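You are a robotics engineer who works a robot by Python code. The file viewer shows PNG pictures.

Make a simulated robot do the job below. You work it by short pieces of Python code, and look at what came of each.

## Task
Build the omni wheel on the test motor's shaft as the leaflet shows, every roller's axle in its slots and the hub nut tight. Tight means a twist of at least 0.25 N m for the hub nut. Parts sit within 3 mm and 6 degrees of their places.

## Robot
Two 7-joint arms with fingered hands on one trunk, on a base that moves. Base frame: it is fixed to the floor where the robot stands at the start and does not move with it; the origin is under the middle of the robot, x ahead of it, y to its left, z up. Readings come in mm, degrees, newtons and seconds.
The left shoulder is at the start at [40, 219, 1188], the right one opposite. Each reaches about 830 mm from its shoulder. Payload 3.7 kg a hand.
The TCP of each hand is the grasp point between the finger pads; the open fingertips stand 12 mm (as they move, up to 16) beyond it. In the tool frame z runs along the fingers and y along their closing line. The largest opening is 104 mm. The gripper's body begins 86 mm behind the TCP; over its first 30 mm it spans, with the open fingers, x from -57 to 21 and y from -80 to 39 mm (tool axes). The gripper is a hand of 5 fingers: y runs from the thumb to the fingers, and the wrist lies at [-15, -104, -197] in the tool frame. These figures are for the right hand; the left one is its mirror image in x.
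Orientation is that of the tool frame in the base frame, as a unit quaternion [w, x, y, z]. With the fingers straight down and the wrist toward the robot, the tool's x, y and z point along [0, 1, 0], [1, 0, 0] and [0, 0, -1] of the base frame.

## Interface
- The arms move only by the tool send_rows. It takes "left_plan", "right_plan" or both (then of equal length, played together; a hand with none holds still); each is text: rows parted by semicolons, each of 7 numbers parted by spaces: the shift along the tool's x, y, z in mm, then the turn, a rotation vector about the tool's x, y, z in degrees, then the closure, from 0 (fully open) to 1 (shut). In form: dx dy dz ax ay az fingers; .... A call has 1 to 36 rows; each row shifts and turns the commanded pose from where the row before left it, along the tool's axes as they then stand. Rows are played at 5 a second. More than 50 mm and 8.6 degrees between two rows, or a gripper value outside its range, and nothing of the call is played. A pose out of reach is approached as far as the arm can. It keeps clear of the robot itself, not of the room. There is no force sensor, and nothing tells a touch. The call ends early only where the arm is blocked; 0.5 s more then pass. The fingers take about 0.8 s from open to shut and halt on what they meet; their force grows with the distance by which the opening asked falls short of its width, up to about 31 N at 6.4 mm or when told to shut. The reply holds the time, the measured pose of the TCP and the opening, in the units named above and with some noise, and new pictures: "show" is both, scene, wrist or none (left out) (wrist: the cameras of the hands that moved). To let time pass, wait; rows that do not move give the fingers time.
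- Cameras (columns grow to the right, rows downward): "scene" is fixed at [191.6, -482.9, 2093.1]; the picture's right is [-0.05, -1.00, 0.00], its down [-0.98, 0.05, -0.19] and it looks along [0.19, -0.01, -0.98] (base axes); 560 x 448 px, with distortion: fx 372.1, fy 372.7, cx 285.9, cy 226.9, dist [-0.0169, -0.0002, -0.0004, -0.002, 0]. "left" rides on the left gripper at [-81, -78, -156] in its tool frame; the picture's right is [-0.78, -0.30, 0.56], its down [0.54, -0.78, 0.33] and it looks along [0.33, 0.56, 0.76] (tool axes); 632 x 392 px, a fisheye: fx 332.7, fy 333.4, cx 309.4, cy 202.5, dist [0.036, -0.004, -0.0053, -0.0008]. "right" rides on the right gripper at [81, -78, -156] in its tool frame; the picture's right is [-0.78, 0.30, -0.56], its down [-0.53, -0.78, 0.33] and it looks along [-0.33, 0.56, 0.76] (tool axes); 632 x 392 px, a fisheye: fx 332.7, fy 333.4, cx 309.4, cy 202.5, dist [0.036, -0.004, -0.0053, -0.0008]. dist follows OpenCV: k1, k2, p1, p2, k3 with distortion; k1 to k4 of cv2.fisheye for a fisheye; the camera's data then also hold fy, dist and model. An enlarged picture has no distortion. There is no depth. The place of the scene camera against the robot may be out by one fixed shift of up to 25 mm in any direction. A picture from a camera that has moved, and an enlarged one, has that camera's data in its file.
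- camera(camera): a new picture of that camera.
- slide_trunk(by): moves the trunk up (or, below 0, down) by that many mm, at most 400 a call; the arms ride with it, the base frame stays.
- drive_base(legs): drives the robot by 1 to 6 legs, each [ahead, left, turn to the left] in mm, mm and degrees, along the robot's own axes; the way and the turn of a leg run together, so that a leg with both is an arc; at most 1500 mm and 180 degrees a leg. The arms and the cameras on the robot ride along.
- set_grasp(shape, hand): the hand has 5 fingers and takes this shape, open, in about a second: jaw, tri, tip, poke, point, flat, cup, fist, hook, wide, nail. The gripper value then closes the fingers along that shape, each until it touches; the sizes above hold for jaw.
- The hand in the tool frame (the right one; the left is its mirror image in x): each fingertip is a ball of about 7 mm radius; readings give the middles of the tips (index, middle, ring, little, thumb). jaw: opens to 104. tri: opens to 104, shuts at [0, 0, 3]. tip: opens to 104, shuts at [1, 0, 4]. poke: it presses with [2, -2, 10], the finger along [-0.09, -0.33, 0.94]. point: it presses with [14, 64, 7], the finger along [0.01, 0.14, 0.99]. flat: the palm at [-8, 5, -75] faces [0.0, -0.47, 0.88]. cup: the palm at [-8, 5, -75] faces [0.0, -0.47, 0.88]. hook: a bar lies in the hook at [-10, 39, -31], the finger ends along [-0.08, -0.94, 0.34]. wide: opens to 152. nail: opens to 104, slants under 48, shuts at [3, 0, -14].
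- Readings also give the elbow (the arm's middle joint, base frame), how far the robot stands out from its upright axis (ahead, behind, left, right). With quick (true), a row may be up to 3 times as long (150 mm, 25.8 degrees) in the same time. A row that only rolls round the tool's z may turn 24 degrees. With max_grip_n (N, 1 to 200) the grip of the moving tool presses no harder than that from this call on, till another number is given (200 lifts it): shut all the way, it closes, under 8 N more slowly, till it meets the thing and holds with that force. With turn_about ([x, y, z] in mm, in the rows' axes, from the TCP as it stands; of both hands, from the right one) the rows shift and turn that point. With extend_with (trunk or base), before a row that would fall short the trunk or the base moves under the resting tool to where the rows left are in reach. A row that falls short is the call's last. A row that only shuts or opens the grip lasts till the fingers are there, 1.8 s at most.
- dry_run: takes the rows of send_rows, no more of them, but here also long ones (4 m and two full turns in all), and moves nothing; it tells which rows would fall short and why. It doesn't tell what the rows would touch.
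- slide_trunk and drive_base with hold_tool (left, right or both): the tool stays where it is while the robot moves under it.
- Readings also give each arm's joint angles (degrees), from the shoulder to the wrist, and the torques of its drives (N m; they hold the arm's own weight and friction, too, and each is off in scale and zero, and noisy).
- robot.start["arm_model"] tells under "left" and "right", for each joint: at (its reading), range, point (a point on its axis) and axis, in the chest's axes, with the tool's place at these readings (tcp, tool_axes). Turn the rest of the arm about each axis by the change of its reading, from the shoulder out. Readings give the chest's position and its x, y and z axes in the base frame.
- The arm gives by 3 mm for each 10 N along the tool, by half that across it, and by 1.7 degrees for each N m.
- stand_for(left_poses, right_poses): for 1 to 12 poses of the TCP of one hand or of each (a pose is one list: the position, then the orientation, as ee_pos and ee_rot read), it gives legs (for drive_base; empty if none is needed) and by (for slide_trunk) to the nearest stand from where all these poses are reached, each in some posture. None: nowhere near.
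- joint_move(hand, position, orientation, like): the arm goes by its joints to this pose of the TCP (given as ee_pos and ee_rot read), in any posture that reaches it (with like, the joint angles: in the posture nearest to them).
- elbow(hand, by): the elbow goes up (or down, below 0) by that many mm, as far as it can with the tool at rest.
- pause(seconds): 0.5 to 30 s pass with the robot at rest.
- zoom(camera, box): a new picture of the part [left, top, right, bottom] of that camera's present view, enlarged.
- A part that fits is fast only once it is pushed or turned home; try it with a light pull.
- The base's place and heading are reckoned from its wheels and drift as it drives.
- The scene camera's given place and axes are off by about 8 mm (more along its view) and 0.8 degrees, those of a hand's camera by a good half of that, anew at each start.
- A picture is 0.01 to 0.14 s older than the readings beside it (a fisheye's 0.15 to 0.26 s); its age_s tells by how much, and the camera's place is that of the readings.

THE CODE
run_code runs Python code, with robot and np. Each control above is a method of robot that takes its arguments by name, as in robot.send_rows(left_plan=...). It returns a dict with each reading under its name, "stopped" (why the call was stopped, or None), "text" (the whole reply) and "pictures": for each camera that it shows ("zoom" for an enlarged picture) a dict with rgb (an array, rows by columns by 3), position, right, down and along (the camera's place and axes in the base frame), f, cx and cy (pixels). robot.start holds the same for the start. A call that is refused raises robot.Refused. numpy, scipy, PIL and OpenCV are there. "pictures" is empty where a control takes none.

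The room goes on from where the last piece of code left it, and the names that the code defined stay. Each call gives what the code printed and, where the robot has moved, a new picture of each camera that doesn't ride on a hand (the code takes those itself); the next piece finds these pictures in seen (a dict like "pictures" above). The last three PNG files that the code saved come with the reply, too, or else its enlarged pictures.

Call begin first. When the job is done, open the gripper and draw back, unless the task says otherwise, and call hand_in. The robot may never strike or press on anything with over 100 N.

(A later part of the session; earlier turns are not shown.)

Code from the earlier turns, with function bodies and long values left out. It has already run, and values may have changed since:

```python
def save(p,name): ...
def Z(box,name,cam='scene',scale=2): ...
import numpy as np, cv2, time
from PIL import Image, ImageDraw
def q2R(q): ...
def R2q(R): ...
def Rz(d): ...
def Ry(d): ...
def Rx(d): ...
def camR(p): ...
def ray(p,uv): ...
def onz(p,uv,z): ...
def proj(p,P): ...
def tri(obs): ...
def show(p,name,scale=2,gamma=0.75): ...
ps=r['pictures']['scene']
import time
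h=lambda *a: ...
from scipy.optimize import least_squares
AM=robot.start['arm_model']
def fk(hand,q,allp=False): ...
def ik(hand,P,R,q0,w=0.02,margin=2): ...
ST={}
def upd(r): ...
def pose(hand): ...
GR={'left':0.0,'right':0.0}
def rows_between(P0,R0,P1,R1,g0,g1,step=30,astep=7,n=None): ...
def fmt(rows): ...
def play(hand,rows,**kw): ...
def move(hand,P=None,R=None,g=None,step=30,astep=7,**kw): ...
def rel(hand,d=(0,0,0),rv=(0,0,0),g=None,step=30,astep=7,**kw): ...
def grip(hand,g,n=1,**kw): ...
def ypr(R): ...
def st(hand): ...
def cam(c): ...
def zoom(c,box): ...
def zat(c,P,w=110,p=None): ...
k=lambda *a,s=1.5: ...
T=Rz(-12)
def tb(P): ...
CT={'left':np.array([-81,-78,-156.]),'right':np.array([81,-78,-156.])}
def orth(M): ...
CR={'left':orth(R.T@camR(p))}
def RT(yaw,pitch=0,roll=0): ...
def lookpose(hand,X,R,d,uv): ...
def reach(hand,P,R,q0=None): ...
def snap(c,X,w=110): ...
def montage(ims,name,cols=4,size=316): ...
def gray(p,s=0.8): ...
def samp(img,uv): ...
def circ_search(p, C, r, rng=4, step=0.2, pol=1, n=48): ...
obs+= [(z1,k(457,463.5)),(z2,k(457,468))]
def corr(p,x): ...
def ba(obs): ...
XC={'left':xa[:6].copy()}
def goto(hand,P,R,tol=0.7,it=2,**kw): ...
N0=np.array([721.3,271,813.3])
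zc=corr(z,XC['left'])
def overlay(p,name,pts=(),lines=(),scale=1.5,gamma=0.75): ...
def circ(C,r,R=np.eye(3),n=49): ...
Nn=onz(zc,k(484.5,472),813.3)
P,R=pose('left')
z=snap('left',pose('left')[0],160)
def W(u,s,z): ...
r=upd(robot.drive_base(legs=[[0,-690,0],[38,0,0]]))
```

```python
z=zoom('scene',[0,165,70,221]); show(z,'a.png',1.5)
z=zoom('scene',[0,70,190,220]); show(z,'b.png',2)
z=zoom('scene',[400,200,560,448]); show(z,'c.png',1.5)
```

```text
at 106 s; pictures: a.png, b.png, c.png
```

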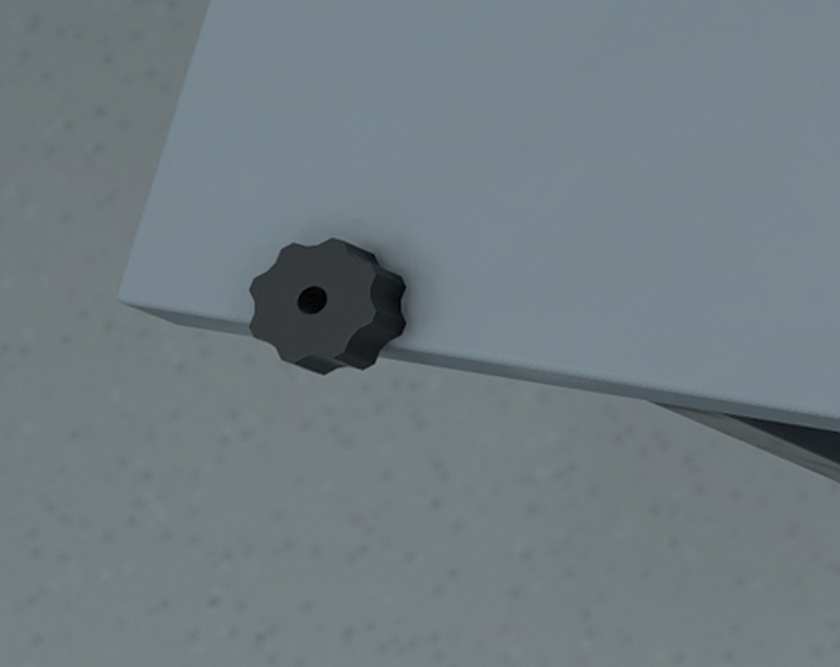

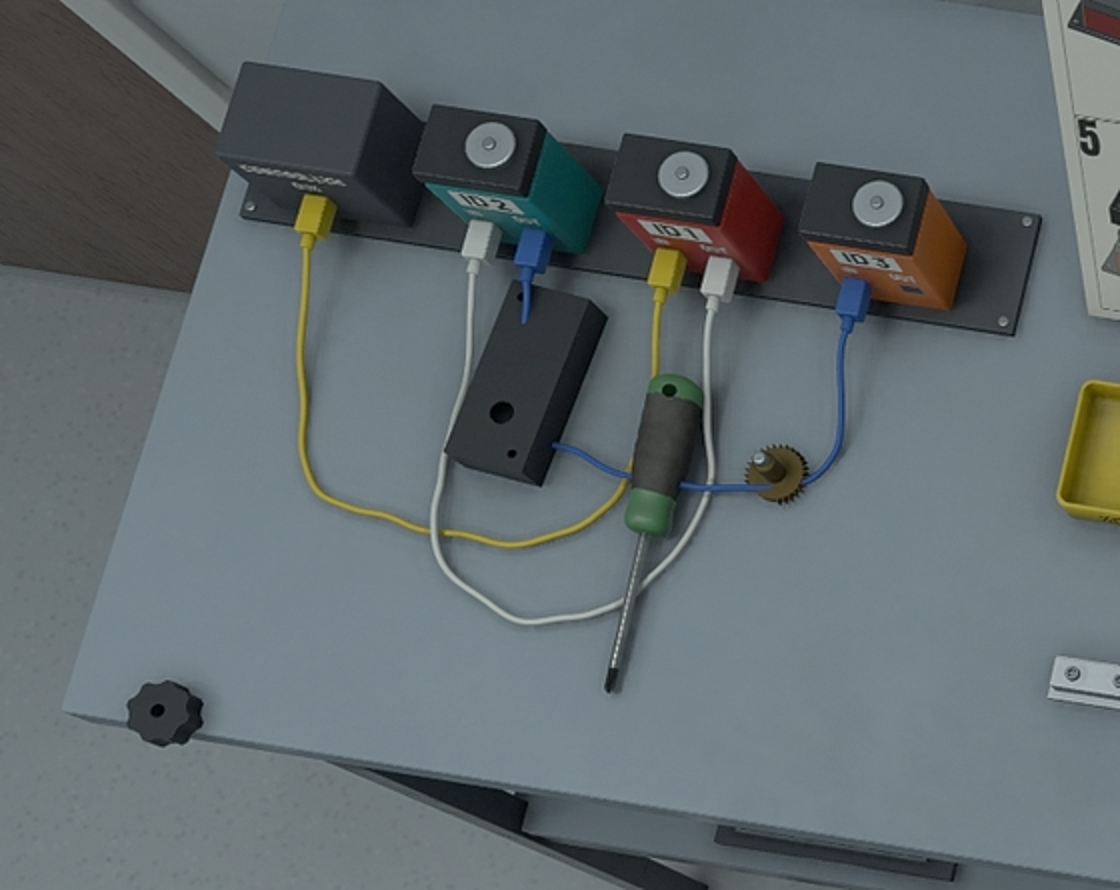

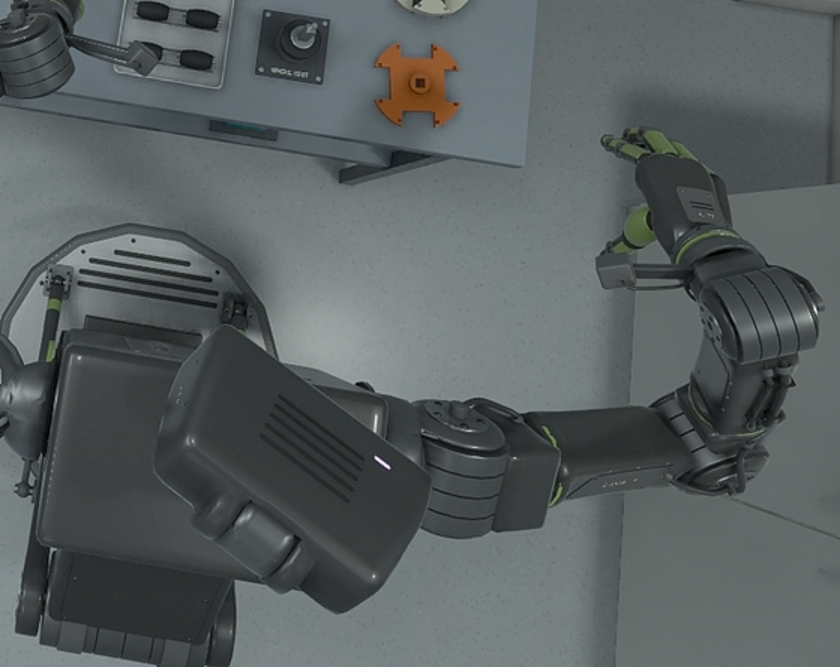

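```python
grip('left',0.0)
move('right',W(470,-850,1060),RT(-12)); st('right')
r=upd(robot.drive_base(legs=[[-50,0,0],[0,830,0]])); print(r['robot x, y, heading'],tb(np.r_[ST['robot x, y, heading'][:2],0])); st('left'); st('right')
p=cam('left'); show(p,'a.png',1.5)
Ns=onz(ps,[26.5,190],813); print(Ns,tb(Ns),proj(p,Ns))
```

```text
right P [ 282.8 -929.9 1061. ] ypr [-12.18   0.09   0.07] w 103.5 q [6, 108, 21, 140, 92, -72, 57] t 109.0
[128.5, 245.0, -12.0] [ 74.75 266.36   0.  ]
left P [610.4 347.9 999.5] ypr [-11.61   0.09   0.07] w 102.4 q [75, 53, -57, 126, 60, -97, 62] t 114.3
right P [ 406.7 -100.4 1059.8] ypr [-11.77   0.09   0.07] w 103.5 q [6, 108, 21, 140, 92, -72, 57] t 114.3
[620.02 427.68 813.  ] [517.55 547.25 813.  ] [347.21 333.75]
at 114 s; pictures: scene, a.png
```

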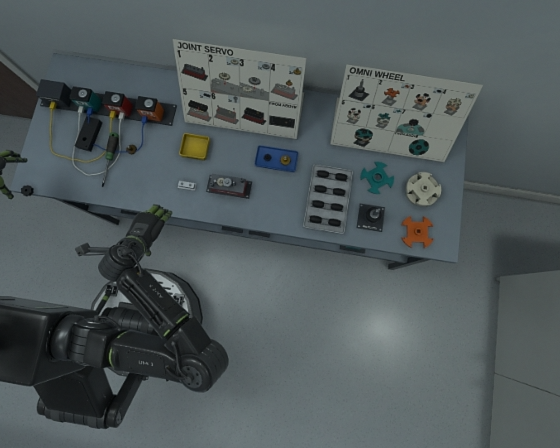

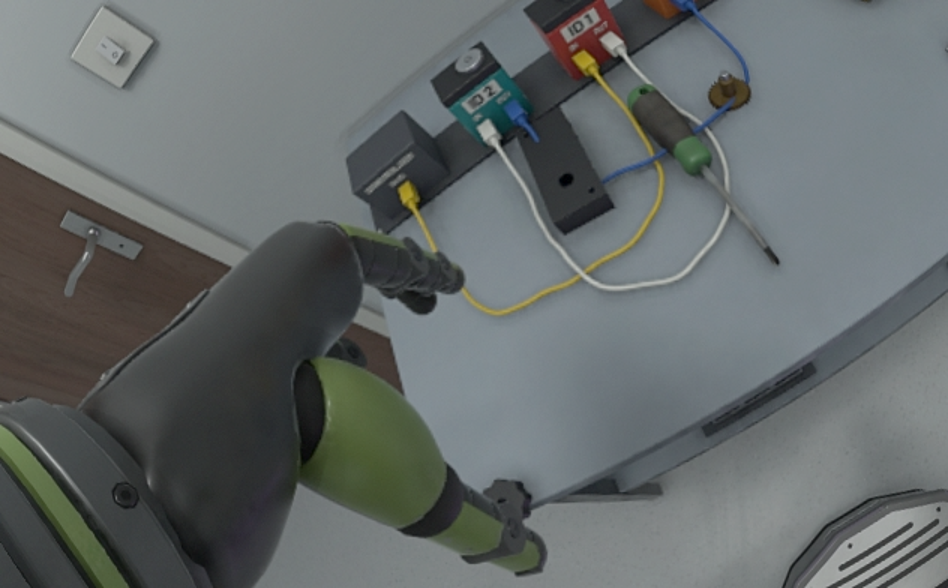

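```python
def rod(a,t):
    K=np.array([[0,-a[2],a[1]],[a[2],0,-a[0]],[-a[1],a[0],0]]); return np.eye(3)+np.sin(t)*K+(1-np.cos(t))*K@K
_AX={h_:[np.array(a)/np.linalg.norm(a) for a in AM[h_]['axis']] for h_ in AM}
_PT={h_:np.array(AM[h_]['point'],float) for h_ in AM}
def fk(hand,q,allp=False,jac=False):
    m=AM[hand]; R=np.eye(3); t=np.zeros(3); pts=[]; axs=[]
    for i in range(7):
        a=_AX[hand][i]; p=_PT[hand][i]; pts.append(R@p+t); axs.append(R@a)
        Ri=rod(a,np.radians(q[i]-m['at'][i])); t=R@(p-Ri@p)+t; R=R@Ri
    P=R@np.array(m['tcp'])+t; Rt=R@np.array(m['tool_axes']).T
    if jac:
        axs=np.array(axs); return P,Rt,np.r_[np.cross(axs,P-np.array(pts)).T,axs.T*200]*np.pi/180
    return (P,Rt,np.array(pts)) if allp else (P,Rt)
def ik(hand,P,R,q0,margin=3,it=60):
    rg=np.array(AM[hand]['range']); lo=rg[:,0]+margin; hi=rg[:,1]-margin; q=np.clip(np.array(q0,float),lo,hi)
    for i in range(it):
        p,r,J=fk(hand,q,jac=True); e=np.r_[P-p,cv2.Rodrigues(R@r.T)[0].ravel()*200]
        if np.linalg.norm(e)<0.2: break
        free=np.ones(7,bool)
        for _ in range(3):
            Jf=J*free; dq=Jf.T@np.linalg.solve(Jf@Jf.T+0.05*np.eye(6),e)
            bad=((q<=lo+1e-6)&(dq<0))|((q>=hi-1e-6)&(dq>0))
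            if not bad.any(): break
            free&=~bad
        dq*=min(1,15/max(1e-9,np.abs(dq).max())); q=np.clip(q+dq,lo,hi)
    return q,np.linalg.norm(e)
def hole(z,C0,r=4.5,rng=8):
    C,s=circ_search(z,C0,r,rng,0.3); C,s=circ_search(z,C,r,0.5,0.05); return C,s
N1=onz(corr(p,XC['left']),k(509,496),813.3); print(N1,tb(N1))
VL2=[]
for a,d,uv in [((-12,0,0),300,(420,180)),((-60,0,0),300,(400,200)),((25,0,0),300,(420,200)),((-12,-20,0),330,(400,200))]:
    R=RT(*a); P=lookpose('left',N1,R,d,uv); print(P); r=move('left',P,R)
    if r['stopped']: break
    z=snap('left',N1); VL2.append(z)
ob=[]
for z in VL2:
    zc=corr(z,XC['left']); C,s=hole(zc,N1); print(C,s); ob.append((zc,proj(zc,C)))
N1,res=tri(ob); print(N1,res)
montage([overlay(o[0],None,[N1],[circ(N1,19.5)],1) for o in ob],'a.png',2,560)
```

```text
[632.57 433.05 813.3 ] [528.71 555.1  813.3 ]
[583.46 517.71 920.54]
[644.03 509.31 921.47]
[558.51 468.09 926.93]
[528.7  500.89 914.41]
[637.07 431.25 813.3 ] 0.40499254485040376
[638.47 431.9  813.3 ] 0.42430936546248305
[633.77 425.   813.3 ] 0.4284713259099462
[632.22 426.55 813.3 ] 0.3826407819908262
[640.2  428.87 802.65] [2.78 2.39 2.35 2.51]
at 123 s; pictures: scene, a.png
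```

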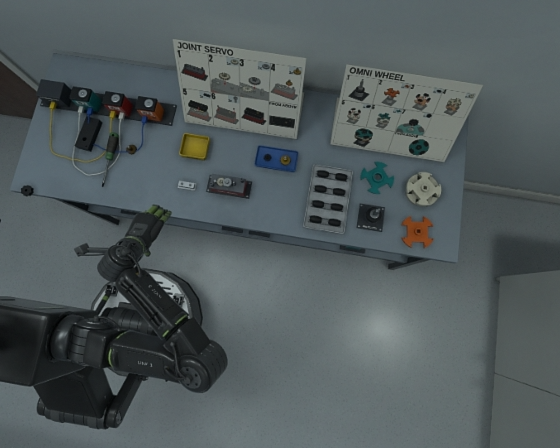

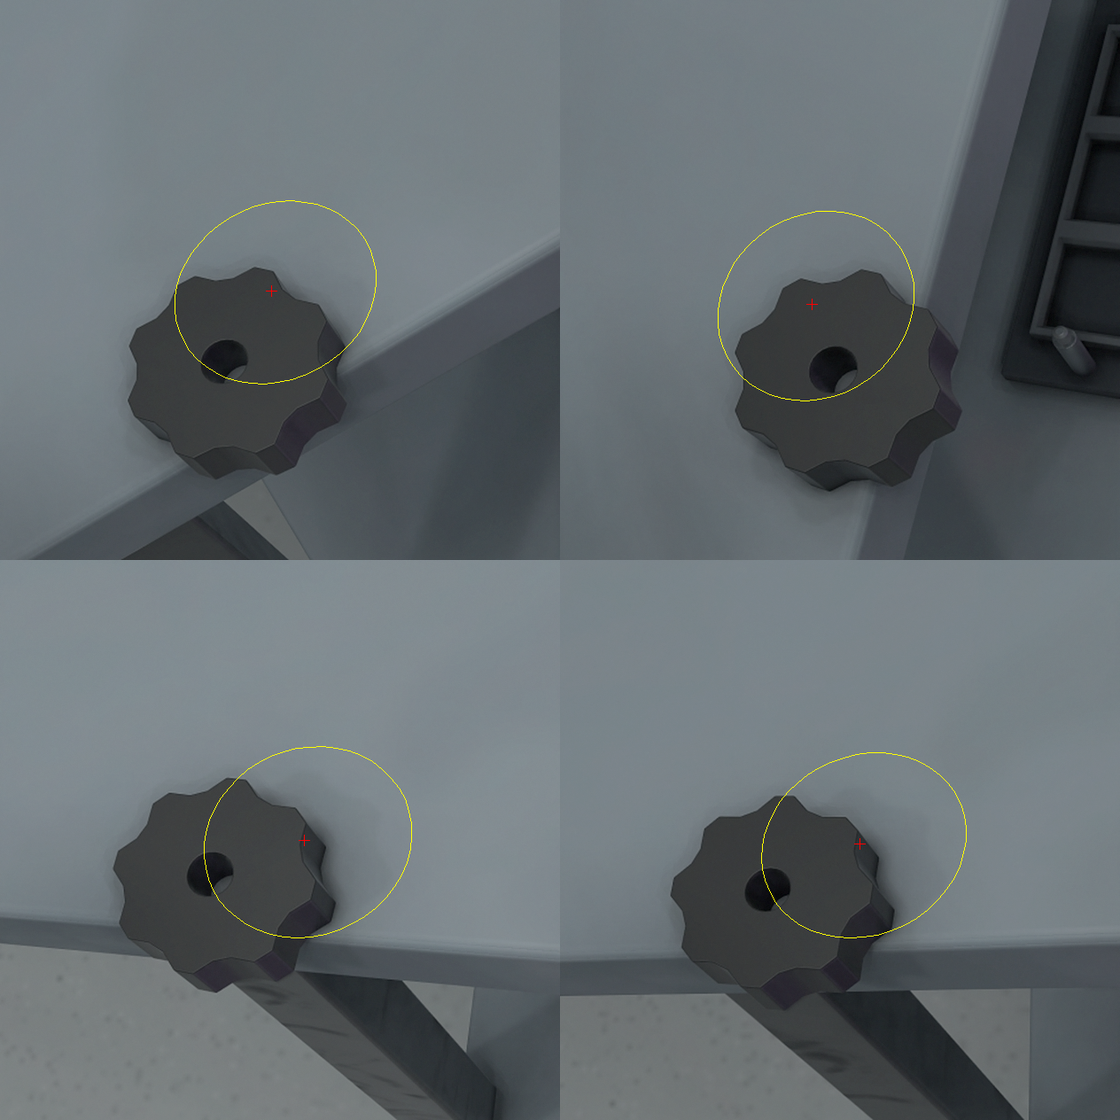

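```python
ob=[]
for z,uv in zip(VL2,[(224,361),(273,370),(210,313),(208,329)]):
    zc=corr(z,XC['left']); C=onz(zc,k(*uv,s=560/632),813.3); C,s=hole(zc,C,rng=1.5); print(C,s); ob.append((zc,proj(zc,C)))
N1,res=tri(ob); print(N1,res,tb(N1))
zc=ob[0][0]; C=onz(zc,ob[0][1],N1[2])
for uv in [(254,267),(273,271),(318,304),(326,320),(129,348),(136,329),(128,401),(137,418)]:
    d=onz(zc,k(*uv,s=560/632),N1[2])-C; print(np.linalg.norm(d),np.degrees(np.arctan2(d[1],d[0]))%45)
for uv in [(40,553),(555,229)]: print(tb(onz(zc,k(*uv,s=560/632),N1[2]-14)))
# old calibration with the new views added
obs2=[(z,o[1]) for z,o in zip(VL2,ob)]
def ba2(groups,x0=None):
    X0=[tri(g)[0] for g in groups]
    def f(x):
        out=[]
        for j,g in enumerate(groups):
            for p,uv in g:
                q=corr(p,x); out+=list(np.cross(x[6+3*j:9+3*j]-q['position'],ray(q,uv)[0])/0.7)
        return np.r_[out,x[:3]/3,x[3:6]/0.3]
    s=least_squares(f,np.r_[np.zeros(6),np.concatenate(X0)]); print(s.x,np.sqrt(np.diag(np.linalg.inv(s.jac.T@s.jac)))); print(np.linalg.norm(s.fun[:-6].reshape(-1,3),axis=1)*.7); return s.x
xx=ba2([obs,obs2])
```

```text
[630.08 445.36 813.3 ] 0.8430137267138337
[631.44 446.05 813.3 ] 0.8560437695510078
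[631.93 443.97 813.3 ] 0.8988119062571741
[630.36 444.83 813.3 ] 0.9113037354394621
[632.36 445.23 810.08] [0.56 0.32 0.81 0.66] [525.98 566.97 810.08]
20.060812434983067 33.03269161012979
20.07877978558882 21.90575365907489
20.00025345431409 33.28169081722449
19.887017549205595 22.554778141375508
19.918687791332264 33.76366080214109
20.11536966309412 21.784107172172696
20.01642924265594 21.81005514439859
19.747753154211125 34.00574699879785
[517.31 619.79 796.08]
[520.22 505.5  796.08]
[ -0.87  -3.25  -1.32   0.14  -0.01  -0.   721.61 270.72 812.56 632.37 445.3  809.34] [1.37 1.33 0.99 0.2  0.22 0.16 0.64 0.54 0.94 0.67 0.57 2.14]
[0.24 1.33 0.52 1.5  0.48 1.08 1.29 0.47 1.22 0.7  0.56 0.36 0.76 0.67]
at 123 s; pictures: none, as the robot has not moved
```

```python
XC['left']=xx[:6].copy(); XC['right']=np.zeros(6)
def handpts(hand,P,R,op=1.0):
    sx=1 if hand=='right' else -1
    pts=[[x*sx,y,z] for x in (-58,24) for y in (-68,74) for z in (11,-60)]+[[x*sx,y,-129] for x in (-58,24) for y in (-90,30)]
    pts+=[[(81+a)*sx,-78+b,-156+c] for a in(-22,22) for b in (-22,22) for c in (-30,15)]
    pts+=[[(-15+a)*sx,-104+b,-197+c] for a in(-50,50) for b in (-50,50) for c in (-50,50)]
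    return P+np.array(pts,float)@R.T
def armpts(hand,q):
    C=np.array(ST['chest position']); A=np.array(ST['chest axes']).T
    _,_,pts=fk(hand,q,True); pts=C+pts@A.T
    return np.r_[np.linspace(pts[1],pts[3],6),np.linspace(pts[3],pts[5],6)]
def dirc(uv):
    pp=dict(position=np.zeros(3),right=[1,0,0],down=[0,1,0],along=[0,0,1],f=332.7,fy=333.4,cx=309.4,cy=202.5,dist=[0.036,-0.004,-0.0053,-0.0008]); return ray(pp,uv)[0]
def observer(hand,c,X,avoid=None,zmin=850,umin=490,uvs=None,nroll=24,top=5,clear=70,extra=None):
    c=np.array(c,float); d=(X-c)/np.linalg.norm(X-c); out=[]
    if uvs is None: uvs=[(220,130),(150,200),(200,260),(300,90),(130,110),(380,80)]
    q0=np.array(ST[hand+'_joint angles'],float); rg=np.array(AM[hand]['range'])
    for uv in uvs:
        if hand=='left': uv=(619-uv[0],uv[1])
        a=dirc(uv); ax=np.cross(a,d); R0=rod(ax/np.linalg.norm(ax),np.arccos(a@d))
        for ro in np.arange(nroll)*2*np.pi/nroll:
            Rc=rod(d,ro)@R0; R=Rc@CR[hand].T; P=c-R@CT[hand]
            hp=handpts(hand,P,R); t=hp@T
            if ((t[:,0]>umin)&(t[:,2]<zmin)).any() or (t[:,0]>850).any(): continue
            if extra is not None and not extra(t): continue
            if avoid is not None and np.linalg.norm(hp[:,None]-avoid[None],axis=2).min()<clear: continue
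            q,e=reach(hand,P,R,q0)
            if e>1: continue
            ap=armpts(hand,q); t=ap@T
            if ((t[:,0]>umin-60)&(t[:,2]<zmin+60)).any(): continue
            if avoid is not None and np.linalg.norm(ap[:,None]-avoid[None],axis=2).min()<clear+50: continue
            lim=np.minimum(q-rg[:,0],rg[:,1]-q).min()
            out.append((np.linalg.norm(q-q0)+3*max(0,15-lim),P,R,q,uv))
    out.sort(key=lambda o:o[0])
    for o in out[:top]: print(round(o[0]),tb(o[1]),ypr(o[2]),o[3].round(),o[4])
    return out
N1=np.array([632,445.2,811])
PL,RL=N1,RT(-17); qL,e=reach('left',PL,RL); av=np.r_[handpts('left',PL,RL),armpts('left',qL),handpts('left',PL+[0,0,100],RL)]
t=time.time(); o=observer('right',W(470,270,880),N1,av); print(time.time()-t)
o2=observer('right',W(420,300,840),N1,av)
```

```text
0.19863653182983398
at 123 s; pictures: none, as the robot has not moved
```

```python
for c in [W(470,200,900),W(400,220,860),W(450,150,900),W(380,280,860),W(330,330,850),W(300,380,850),W(450,220,940)]:
    print(tb(c)); o=observer('right',c,N1,av,top=3,clear=50)
```

```text
[470. 200. 900.]
[400. 220. 860.]
[450. 150. 900.]
[380. 280. 860.]
[330. 330. 850.]
[300. 380. 850.]
[450. 220. 940.]
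at 123 s; pictures: none, as the robot has not moved
```

```python
print(qL,e, ST['chest position'])
c=W(400,220,860); X=N1; d=(X-c)/np.linalg.norm(X-c); hand='right'
a=dirc((220,130)); ax=np.cross(a,d); R0=rod(ax/np.linalg.norm(ax),np.arccos(a@d))
for ro in np.arange(12)*2*np.pi/12:
    Rc=rod(d,ro)@R0; R=Rc@CR[hand].T; P=c-R@CT[hand]; hp=handpts(hand,P,R); t=hp@T
    q,e=reach(hand,P,R); print(tb(P),ypr(R),((t[:,0]>490)&(t[:,2]<850)).any(),np.linalg.norm(hp[:,None]-av[None],axis=2).min().round(),q.round(),round(e,1))
```

```text
[ 50.84  71.44 -68.8  118.61  43.16 -55.55  51.86] 0.0026725643474916983 [130.5, 246.5, 1126.6]
[468.53 363.16 751.42] [ 12.71 -19.84  62.67] True 150.0 [-63. 144.  32. 134. -25. -29. 169.] 207.3
[425.9  379.13 755.18] [ 5.67  2.79 82.31] True 141.0 [-63. 144.  38. 134.   8. -18. 169.] 221.8
[391.79 395.13 781.  ] [  6.52  26.43 101.1 ] False 127.0 [-63. 144.  26. 136. 130.  24.  70.] 206.6
[375.32 406.88 821.95] [ 18.76  48.07 127.24] False 115.0 [-63. 144.  28. 141. 135.  26.  95.] 192.8
[380.93 411.23 867.08] [ 54.43  59.88 175.13] False 97.0 [-63. 144.  35. 138. 120.  16. 145.] 170.5
[407.1  407.   904.28] [  93.77   50.87 -133.42] False 89.0 [-63. 144.  39. 140. 129.  21. 169.] 143.3
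[446.82 395.34 923.59] [ 108.73   30.01 -104.94] False 26.0 [-63. 144.  42. 136. -59. -22.  31.] 120.2
[489.45 379.37 919.83] [110.89   6.44 -85.68] False 22.0 [-63. 144.  42. 130. -66. -22.  70.] 107.1
[523.57 363.37 894.01] [105.12 -16.53 -66.58] True 77.0 [-63. 144.  40. 125. -74. -23. 107.] 109.6
[540.03 351.62 853.05] [ 89.52 -35.68 -41.01] True 94.0 [-63. 144.  40. 119. -79. -17. 144.] 129.8
[534.42 347.28 807.93] [ 60.68 -44.77  -3.52] True 125.0 [-63. 144.  36. 118. -78. -18. 169.] 156.1
[508.25 351.5  770.73] [ 30.27 -37.96  35.45] True 146.0 [-63. 144.  35. 124. -51. -17. 169.] 183.4
at 123 s; pictures: none, as the robot has not moved
```

```python
SEEDS={'right':[[50,30,30,100,0,0,0],[60,50,70,110,100,-60,0],[30,20,60,90,-60,40,60],[40,40,60,100,60,-60,-100],[40,40,60,100,60,-60,100]],
       'left':[[50,30,-30,100,0,0,0],[60,50,-70,110,60,-60,40],[30,20,-60,90,60,40,-60],[40,40,-60,100,-60,-60,100],[40,40,-60,100,-60,-60,-100]]}
def reach1(hand,P,R,q0=None):
    C=np.array(ST['chest position']); A=np.array(ST['chest axes']).T
    return ik(hand,A.T@(np.array(P)-C),A.T@R,np.array(ST[hand+'_joint angles'] if q0 is None else q0,float))
def reach(hand,P,R,q0=None):
    best=reach1(hand,P,R,q0)
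    for s in SEEDS[hand]:
        if best[1]<1: break
        b=reach1(hand,P,R,s)
        if b[1]<best[1]: best=b
    return best
for c in [W(450,220,880),W(380,280,860)]:
    print(tb(c)); o=observer('right',c,N1,av,top=6,clear=50,nroll=12)
print(ST['right_elbow'],tb(ST['right_elbow']))
```

```text
[450. 220. 880.]
200 [544.73 368.54 957.09] [117.2  -19.72 -80.43] [ 51.  33. -72. 105. -26.  10.  17.] (130, 110)
207 [568.44 370.96 892.85] [105.3    6.09 -69.5 ] [  79.   27. -104.  107.    3.  -19.   -6.] (300, 90)
214 [541.6  385.28 915.69] [115.65  -5.54 -71.82] [ 73.  30. -97. 106. -26.  -1.  23.] (220, 130)
251 [424.22 394.65 956.25] [ 126.4    30.42 -112.35] [ 19.  21. -45. 119. -93.  43.   4.] (130, 110)
263 [421.36 407.69 910.54] [137.16  37.06 -96.12] [  26.   21.  -51.  118. -106.   51.   20.] (150, 200)
287 [378.59 395.73 911.64] [ 116.53   55.15 -134.81] [  -1.    4.  -28.  119. -108.   71.  -33.] (130, 110)
[380. 280. 860.]
181 [389.81 419.96 728.49] [-8.61 28.16 79.77] [-19. -18. -15. 100.  42. -53.  31.] (130, 110)
194 [356.66 468.97 833.07] [ 18.7    3.73 110.28] [ -9. -20. -15.  82.  88. -68.  -3.] (380, 80)
195 [384.43 452.98 776.09] [11.87  2.76 90.27] [ -9. -20. -11.  85.  71. -65.  -7.] (300, 90)
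202 [367.04 454.79 780.88] [ 25.   -11.    84.42] [ -2. -20.  -9.  79.  74. -77. -22.] (380, 80)
217 [419.61 454.96 790.7 ] [-12.71  69.64 121.03] [-24. -20. -32. 105.  11. -37. 116.] (200, 260)
311 [407.86 465.58 817.99] [ 101.84   76.44 -117.69] [   1.    1.  -57.  112.    3.  -52. -168.] (200, 260)
[70.1, -271.5, 1229.3] [ 125.02 -250.99 1229.3 ]
at 123 s; pictures: none, as the robot has not moved
```

```python
G=N1+T@np.array([1,0,0])
move('left',[G[0],G[1],900],RT(-17),g=0.42); 
move('left',[G[0],G[1],835],RT(-17),step=20); st('left'); print(ST['left_fingertips'])
z=snap('left',N1,160); zc=corr(z,XC['left']); P,R=pose('left')
C,s=hole(zc,N1,rng=4); print(C,s)
overlay(zc,'a.png',[N1,C]+[P+R@np.array(t) for t in ST['left_fingertips']],[circ(C,20)],scale=1.2)
```

```text
left P [633.5 444.8 836.6] ypr [-16.99   0.18   0.14] w 60.9 q [50, 72, -63, 120, 48, -59, 49] t 126.3
[[-8.5, 37.1, 4.0], [8.6, 36.6, 4.0], [25.3, -7.0, -54.1], [35.6, -7.6, -62.2], [-0.3, -37.8, 2.7]]
[632.25 444.85 811.  ] 0.7248050264507847
at 126 s; pictures: scene, a.png
```

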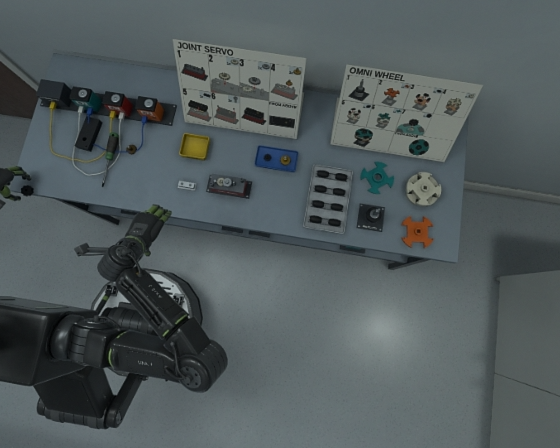

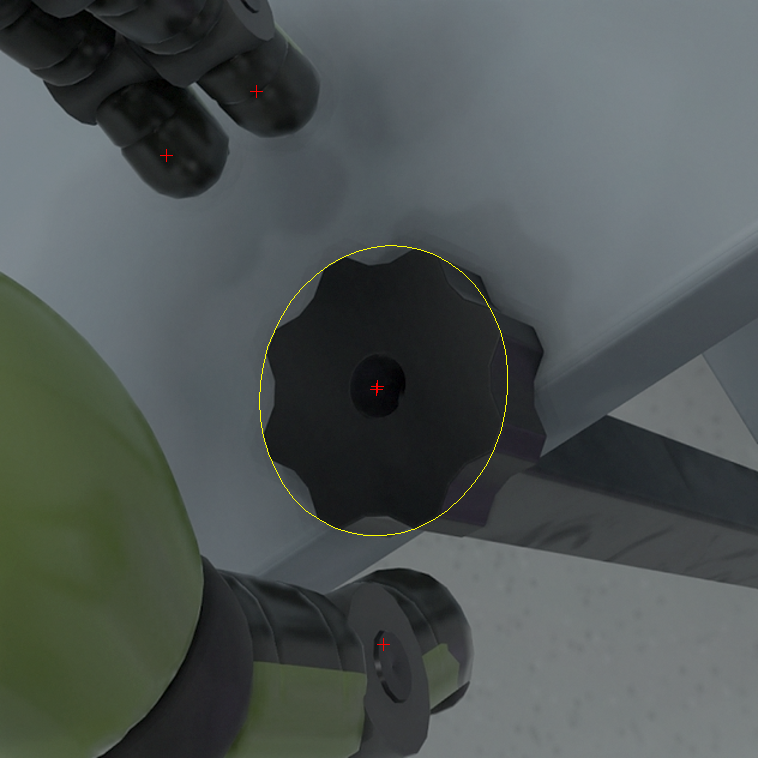

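```python
move('left',[G[0],G[1],818],RT(-17),step=8); st('left')
for i in range(6):
    r=rel('left',[0,0,-2]); p=cam('left'); P,R=pose('left')
    print(P,(p['position']-R@CT['left']),[t[2] for t in ST['left_fingertips']],ST['left_joint torques'])
    if P[2]<807.5: break
z=snap('left',N1,160); zc=corr(z,XC['left']); P,R=pose('left')
overlay(zc,'a.png',[N1]+[P+R@np.array(t) for t in ST['left_fingertips']],[circ(N1,20)],scale=1.2)
```

```text
left P [632.9 445.  817.8] ypr [-16.99   0.04  -0.25] w 60.9 q [48, 72, -64, 119, 45, -57, 50] t 127.4
[631.8 445.4 815.8] [632.65 445.34 814.68] [4.0, 4.0, -54.1, -62.2, 2.7] [9.19, 7.0, 5.9, 1.47, -0.68, 0.68, 0.01]
[632.9 445.4 812.6] [633.75 446.64 811.88] [4.0, 4.0, -54.1, -62.2, 2.7] [9.24, 5.84, 5.57, 0.84, -0.62, 0.68, -0.07]
[633.1 444.2 810.9] [632.61 444.25 812.07] [3.9, 4.2, -54.1, -62.2, 2.7] [7.78, 6.72, 4.45, 1.61, -0.33, 0.36, 0.01]
[633.4 445.6 811. ] [634.56 444.41 811.57] [3.4, 4.2, -54.1, -62.2, 2.7] [6.53, 6.09, 3.18, 1.17, 0.13, 0.15, -0.03]
[633.5 445.5 810.7] [633.63 442.95 810.11] [3.4, 4.2, -54.1, -62.2, 2.7] [5.64, 5.26, 2.17, 0.81, 0.18, 0.03, -0.04]
[632.7 444.7 811.1] [633.56 444.31 809.61] [3.4, 4.2, -54.1, -62.2, 2.7] [4.41, 5.18, 1.39, 0.36, 0.49, -0.07, -0.07]
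at 131 s; pictures: scene, a.png
```

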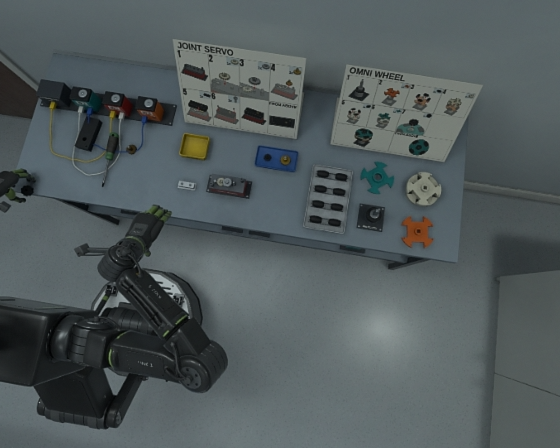

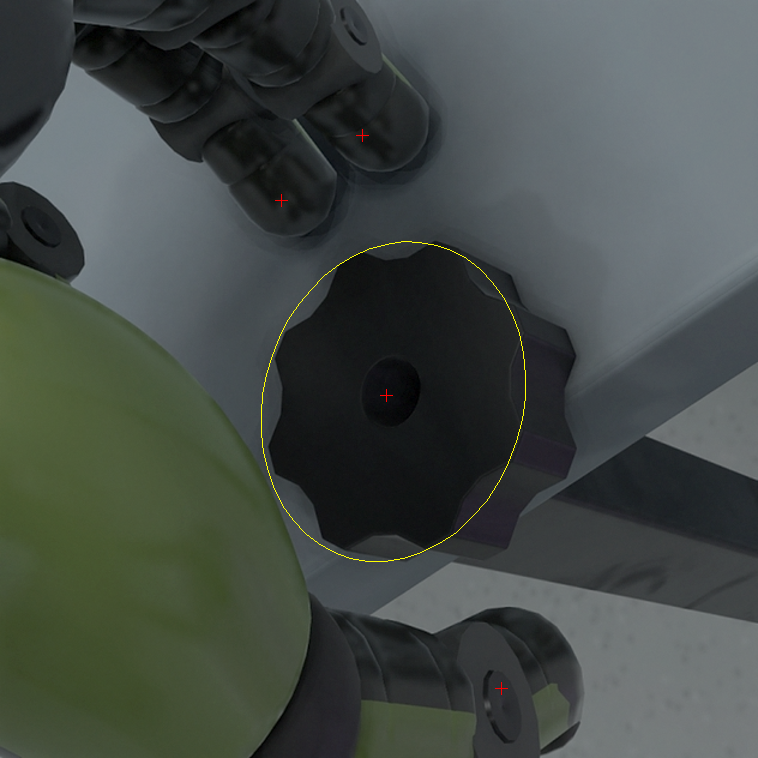

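```python
rel('left',[0,0,6]); st('left'); print(ST['left_joint torques'])
grip('left',0.56,n=3,max_grip_n=8); st('left'); print(ST['left_fingertips'])
grip('left',1.0,n=6); upd(robot.pause(seconds=0.5)); st('left'); print(ST['left_fingertips'])
box=[240,180,400,340]
ims=[show(zoom('left',box),None,1,0.55)]
rel('left',[0,0,3],step=3); rel('left',T@np.array([60,-30,0]),step=8); st('left'); print(ST['left_fingertips'])
ims.append(show(zoom('left',box),None,1,0.55))
upd(robot.pause(seconds=5)); st('left'); print(ST['left_fingertips'])
ims.append(show(zoom('left',box),None,1,0.55))
rel('left',[0,0,10],step=3); upd(robot.pause(seconds=5)); st('left'); print(ST['left_fingertips'])
ims.append(show(zoom('left',box),None,1,0.55))
montage(ims,'a.png',2,560)
```

```text
left P [631.9 446.2 812.9] ypr [-16.83  -0.37  -0.27] w 61.2 q [47, 72, -64, 119, 43, -56, 51] t 131.6
[8.28, 5.84, 4.32, 0.73, -0.13, 0.28, -0.11]
left P [631.7 445.7 812.4] ypr [-16.99  -0.05  -0.32] w 45.4 q [47, 72, -64, 119, 44, -56, 50] t 133.0
[[-9.0, 28.9, 3.5], [8.6, 30.0, 3.6], [25.3, -7.0, -54.1], [35.6, -7.6, -62.2], [0.2, -31.4, 2.9]]
left P [631.8 445.1 812.8] ypr [-16.83  -0.14  -0.39] w 33.2 q [47, 72, -64, 119, 44, -56, 50] t 135.2
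[[-9.5, 24.3, 3.7], [9.2, 24.8, 5.0], [25.0, -5.2, -66.4], [37.4, -5.0, -71.5], [0.1, -22.8, 2.6]]
left P [684.5 404.9 814.4] ypr [-16.93   0.11  -0.34] w 33.3 q [53, 60, -65, 108, 45, -60, 46] t 139.5
[[-9.5, 24.3, 3.7], [9.2, 24.8, 5.0], [25.0, -5.2, -66.4], [37.4, -5.0, -71.5], [0.1, -22.8, 2.6]]
left P [684.4 404.9 814.3] ypr [-16.93   0.2   -0.28] w 32.8 q [53, 60, -65, 108, 45, -60, 46] t 144.5
[[-9.5, 24.3, 3.7], [7.7, 23.8, 3.0], [25.0, -5.2, -66.4], [37.4, -5.0, -71.5], [-1.4, -23.3, 2.5]]
left P [683.3 404.1 824.5] ypr [-16.93   0.2   -0.28] w 33.0 q [54, 60, -64, 108, 46, -62, 46] t 150.8
[[-9.5, 24.3, 3.7], [8.9, 24.6, 3.7], [25.0, -5.2, -66.4], [37.4, -5.0, -71.5], [-1.0, -23.5, 1.6]]
at 151 s; pictures: scene, a.png
```

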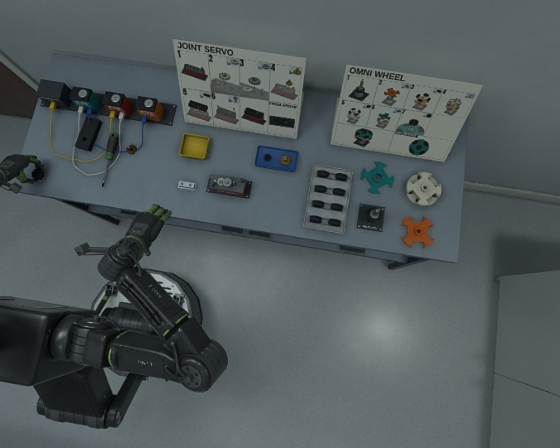

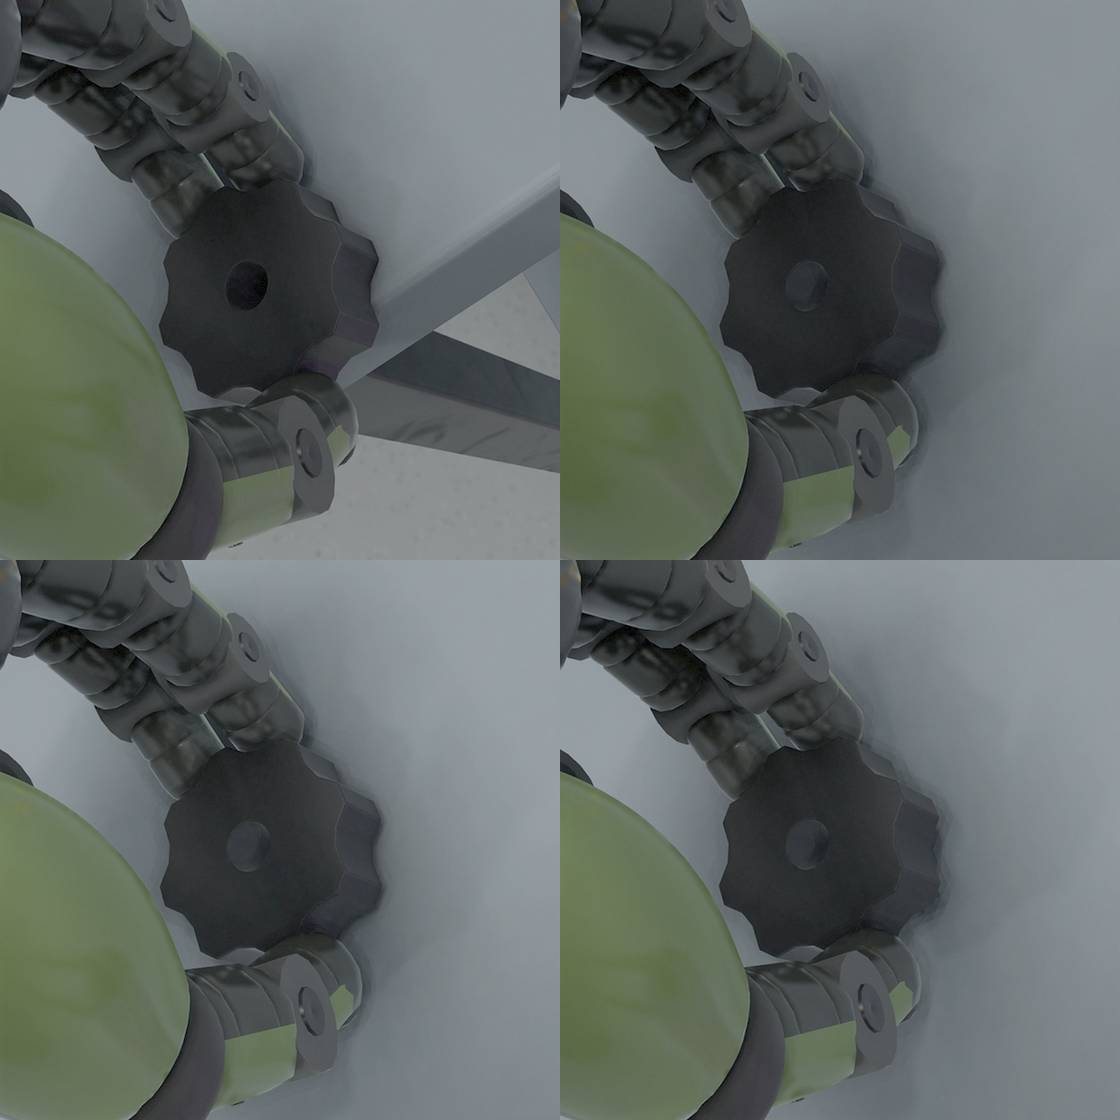

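```python
def held(c,box):
    z=zoom(c,box); return z
def flow(a,b,roi):
    A=cv2.cvtColor(np.asarray(a['rgb']).astype('uint8'),cv2.COLOR_RGB2GRAY).astype('float32'); B=cv2.cvtColor(np.asarray(b['rgb']).astype('uint8'),cv2.COLOR_RGB2GRAY).astype('float32')
    return Image.fromarray(np.stack([(255*(A/255)**.5),(255*(B/255)**.5),(255*(B/255)**.5)],-1).clip(0,255).astype('uint8'))
za=zoom('left',box)
rel('left',T@np.array([15,-30,0]),step=20)
for i in range(2):
    rel('left',[0,0,25],step=25); rel('left',[0,0,-25],step=25)
    rel('left',rv=[0,0,28]); rel('left',rv=[0,0,-28])
    st('left'); print(ST['left_fingertips'])
    if ST['left_width']<25: break
zb=zoom('left',box)
upd(robot.pause(seconds=15)); st('left'); print(ST['left_fingertips'])
zc_=zoom('left',box)
montage([flow(za,zb,0),flow(zb,zc_,0)],'a.png',2,632)
```

```text
left P [693.2 371.9 825.7] ypr [-16.83   0.3   -0.21] w 33.5 q [56, 54, -65, 106, 44, -65, 48] t 155.2
[[-9.5, 24.3, 3.7], [8.9, 24.6, 3.7], [25.0, -5.2, -66.4], [37.4, -5.0, -71.5], [0.4, -22.6, 3.0]]
left P [692.4 372.2 824.3] ypr [-17.25   0.11  -0.34] w 33.7 q [56, 54, -66, 106, 44, -64, 48] t 158.8
[[-8.3, 23.3, 3.7], [7.8, 25.2, 3.5], [25.0, -5.2, -66.4], [37.4, -5.0, -71.5], [-0.6, -22.6, 2.6]]
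left P [692.5 372.1 824.2] ypr [-16.99   0.18  -0.44] w 33.0 q [56, 54, -66, 106, 44, -64, 48] t 173.8
[[-8.7, 24.5, 4.0], [9.6, 24.5, 3.3], [25.0, -5.2, -66.4], [37.4, -5.0, -71.5], [-1.1, -23.4, 2.6]]
at 174 s; pictures: scene, a.png
```

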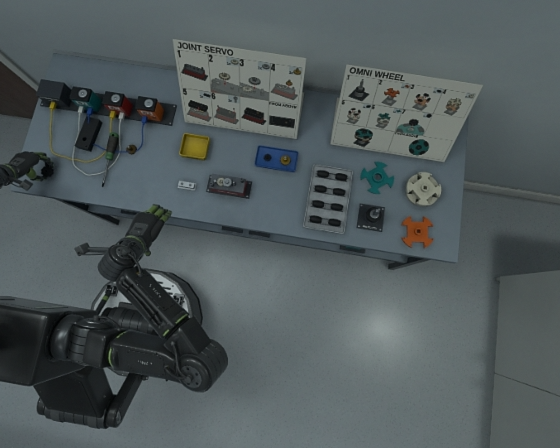

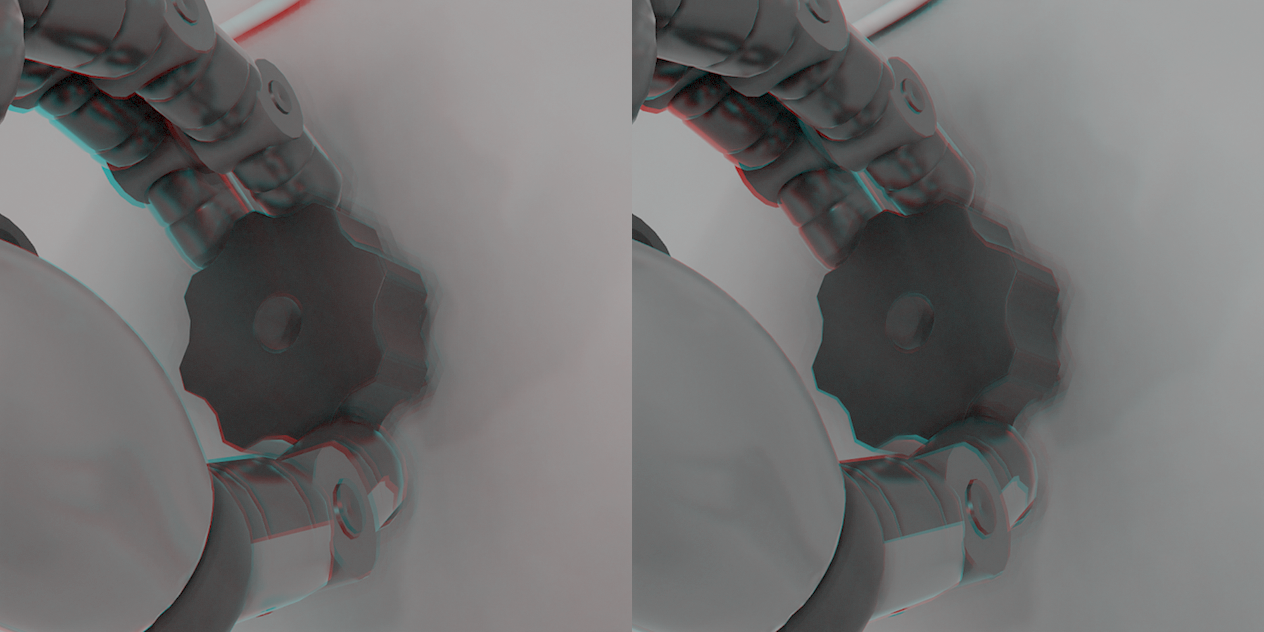

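```python
def chk(hand,w):
    if ST[hand+'_width']<w: raise SystemExit('LOST grip, width %s'%ST[hand+'_width'])
move('left',W(600,490,895),RT(-12),step=12,astep=4); st('left'); chk('left',28)
r=upd(robot.drive_base(legs=[[0,-410,0]])); print(tb(np.r_[ST['robot x, y, heading'][:2],0]),tb(pose('left')[0])); st('left'); chk('left',28)
r=upd(robot.drive_base(legs=[[0,-410,0]])); print(tb(np.r_[ST['robot x, y, heading'][:2],0]),tb(pose('left')[0])); st('left'); chk('left',28)
show(cam('left'),'a.png',1.5)
```

```text
left P [689.  353.9 896. ] ypr [-12.25   0.07  -0.09] w 32.8 q [63, 51, -62, 110, 47, -79, 53] t 175.7
[  76.18 -143.4     0.  ] [600.18  80.95 893.7 ]
left P [603.9 -45.6 893.7] ypr [-11.93   0.32  -0.03] w 32.9 q [63, 51, -62, 110, 47, -79, 53] t 178.5
[  83.29 -559.71    0.  ] [ 603.62 -331.54  894.3 ]
left P [ 521.5 -449.8  894.3] ypr [-11.52   0.35   0.29] w 31.8 q [63, 51, -62, 110, 47, -78, 53] t 181.0
at 181 s; pictures: scene, a.png
```

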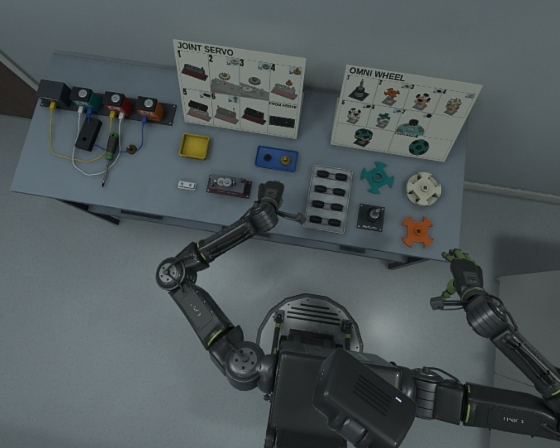

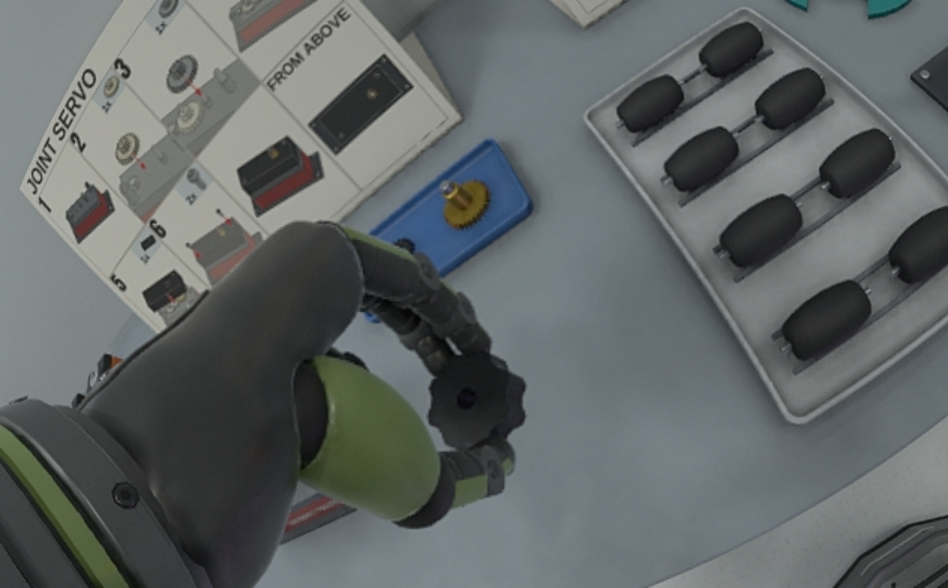

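```python
zb=zoom('left',box)
move('left',W(620,-350,830),RT(-12),step=15); st('left'); chk('left',28)
move('left',W(620,-350,814),RT(-12),step=4); st('left'); print(ST['left_joint torques'])
rel('left',[0,0,-2]); st('left'); print(ST['left_joint torques'])
zc_=zoom('left',box)
grip('left',0.42,n=5); upd(robot.pause(seconds=0.5))
zd=zoom('left',box)
rel('left',[0,0,130],step=20); st('left')
montage([flow(za,zb,0),show(zc_,None,1,.55),show(zd,None,1,.55)],'a.png',3,420)
```

```text
left P [ 535.8 -472.1  829.3] ypr [-12.18  -0.2   -0.31] w 31.7 q [57, 46, -65, 104, 39, -72, 54] t 182.5
left P [ 532.7 -470.1  815.5] ypr [-12.18  -0.05   0.25] w 33.2 q [56, 46, -66, 103, 37, -71, 55] t 183.7
[14.01, 3.44, 5.92, 2.13, -0.73, 0.52, -0.02]
left P [ 533.  -468.7  813.8] ypr [-12.18  -0.13   0.34] w 33.0 q [55, 46, -66, 103, 37, -70, 55] t 184.3
[13.74, 2.87, 5.67, 2.31, -0.79, 0.48, -0.03]
left P [ 533.2 -469.1  943.7] ypr [-12.18  -0.14   0.18] w 59.3 q [69, 46, -60, 107, 50, -85, 51] t 188.7
at 189 s; pictures: scene, a.png
```

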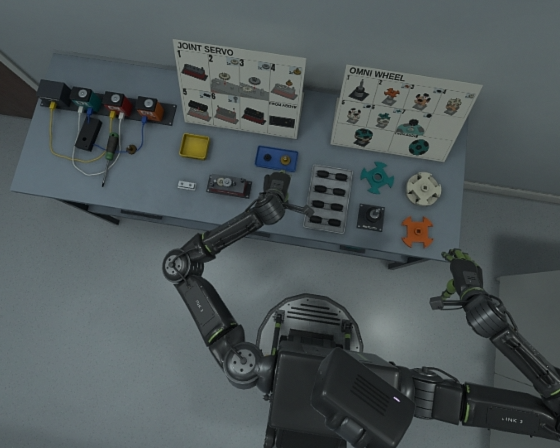

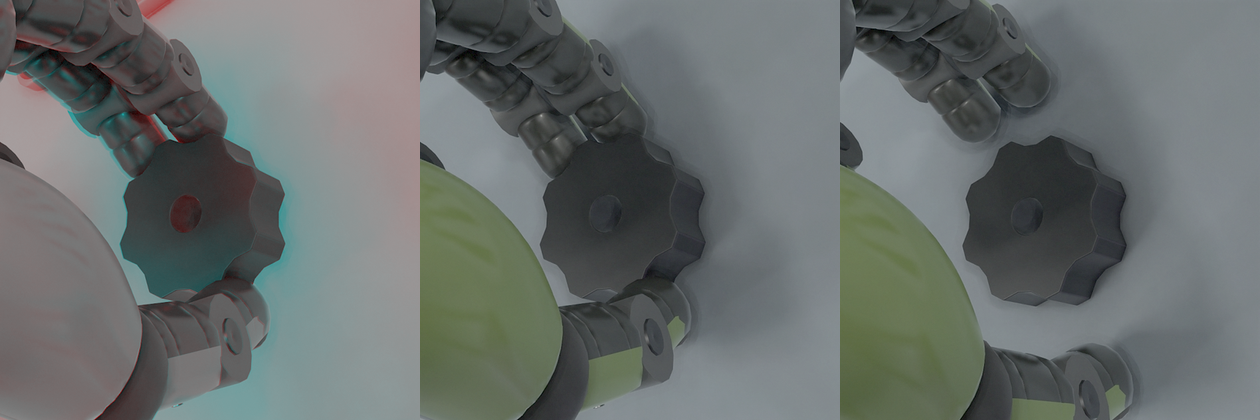

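```python
r=upd(robot.drive_base(legs=[[45,0,0]])); print(tb(np.r_[ST['robot x, y, heading'][:2],0]),r['robot x, y, heading']); st('left'); st('right')
SEEDS['right']=[[65,50,-65,110,45,-70,50],[50,30,-30,100,0,0,0],[30,20,-60,90,60,40,-60],[40,40,-60,100,-60,-60,100],[40,40,-60,100,-60,-60,-100],[50,30,30,100,0,0,0]]
P=W(560,-800,1020); q,e=reach1('right',P,RT(-12),SEEDS['right'][0]); print(q,e, tb(pose('right')[0]))
r=upd(robot.joint_move(hand='right',position=[float(x) for x in W(560,-800,1060)],orientation=R2q(RT(-12)),like=[float(x) for x in q])); st('right'); print(r['text'][:200])
show(cam('right'),'a.png',1.5)
```

```text
[ 130.3  -555.75    0.  ] [11.9, -570.7, -10.8]
left P [ 580.3 -479.2  944.5] ypr [-12.18  -0.05   0.25] w 59.7 q [69, 46, -60, 107, 50, -85, 51] t 190.2
right P [ 291.1 -913.1 1061.2] ypr [-11.12   0.32  -0.03] w 103.5 q [6, 108, 21, 140, 92, -72, 57] t 190.2
[ 76.58  65.14 -54.27 128.89  67.66 -93.31  57.57] 0.1719043566481367 [ 474.58 -832.62 1061.2 ]
right P [ 382.  -898.1 1059.4] ypr [-12.18   0.18   0.14] w 103.5 q [80, 61, -49, 126, 72, -101, 56] t 193.2
time_s: 193.2
left_ee_pos: [577.9, -476.8, 943.9]
left_ee_rot: [0.0, 0.778, 0.628, 0.002]
left_width: 59.7
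left_shape: tri
left_fingertips: [[-9.1, 36.9, 3.6], [9.3, 36.8, 3.7], [25.4, -6.7, -54.9], [
at 193 s; pictures: scene, a.png
```

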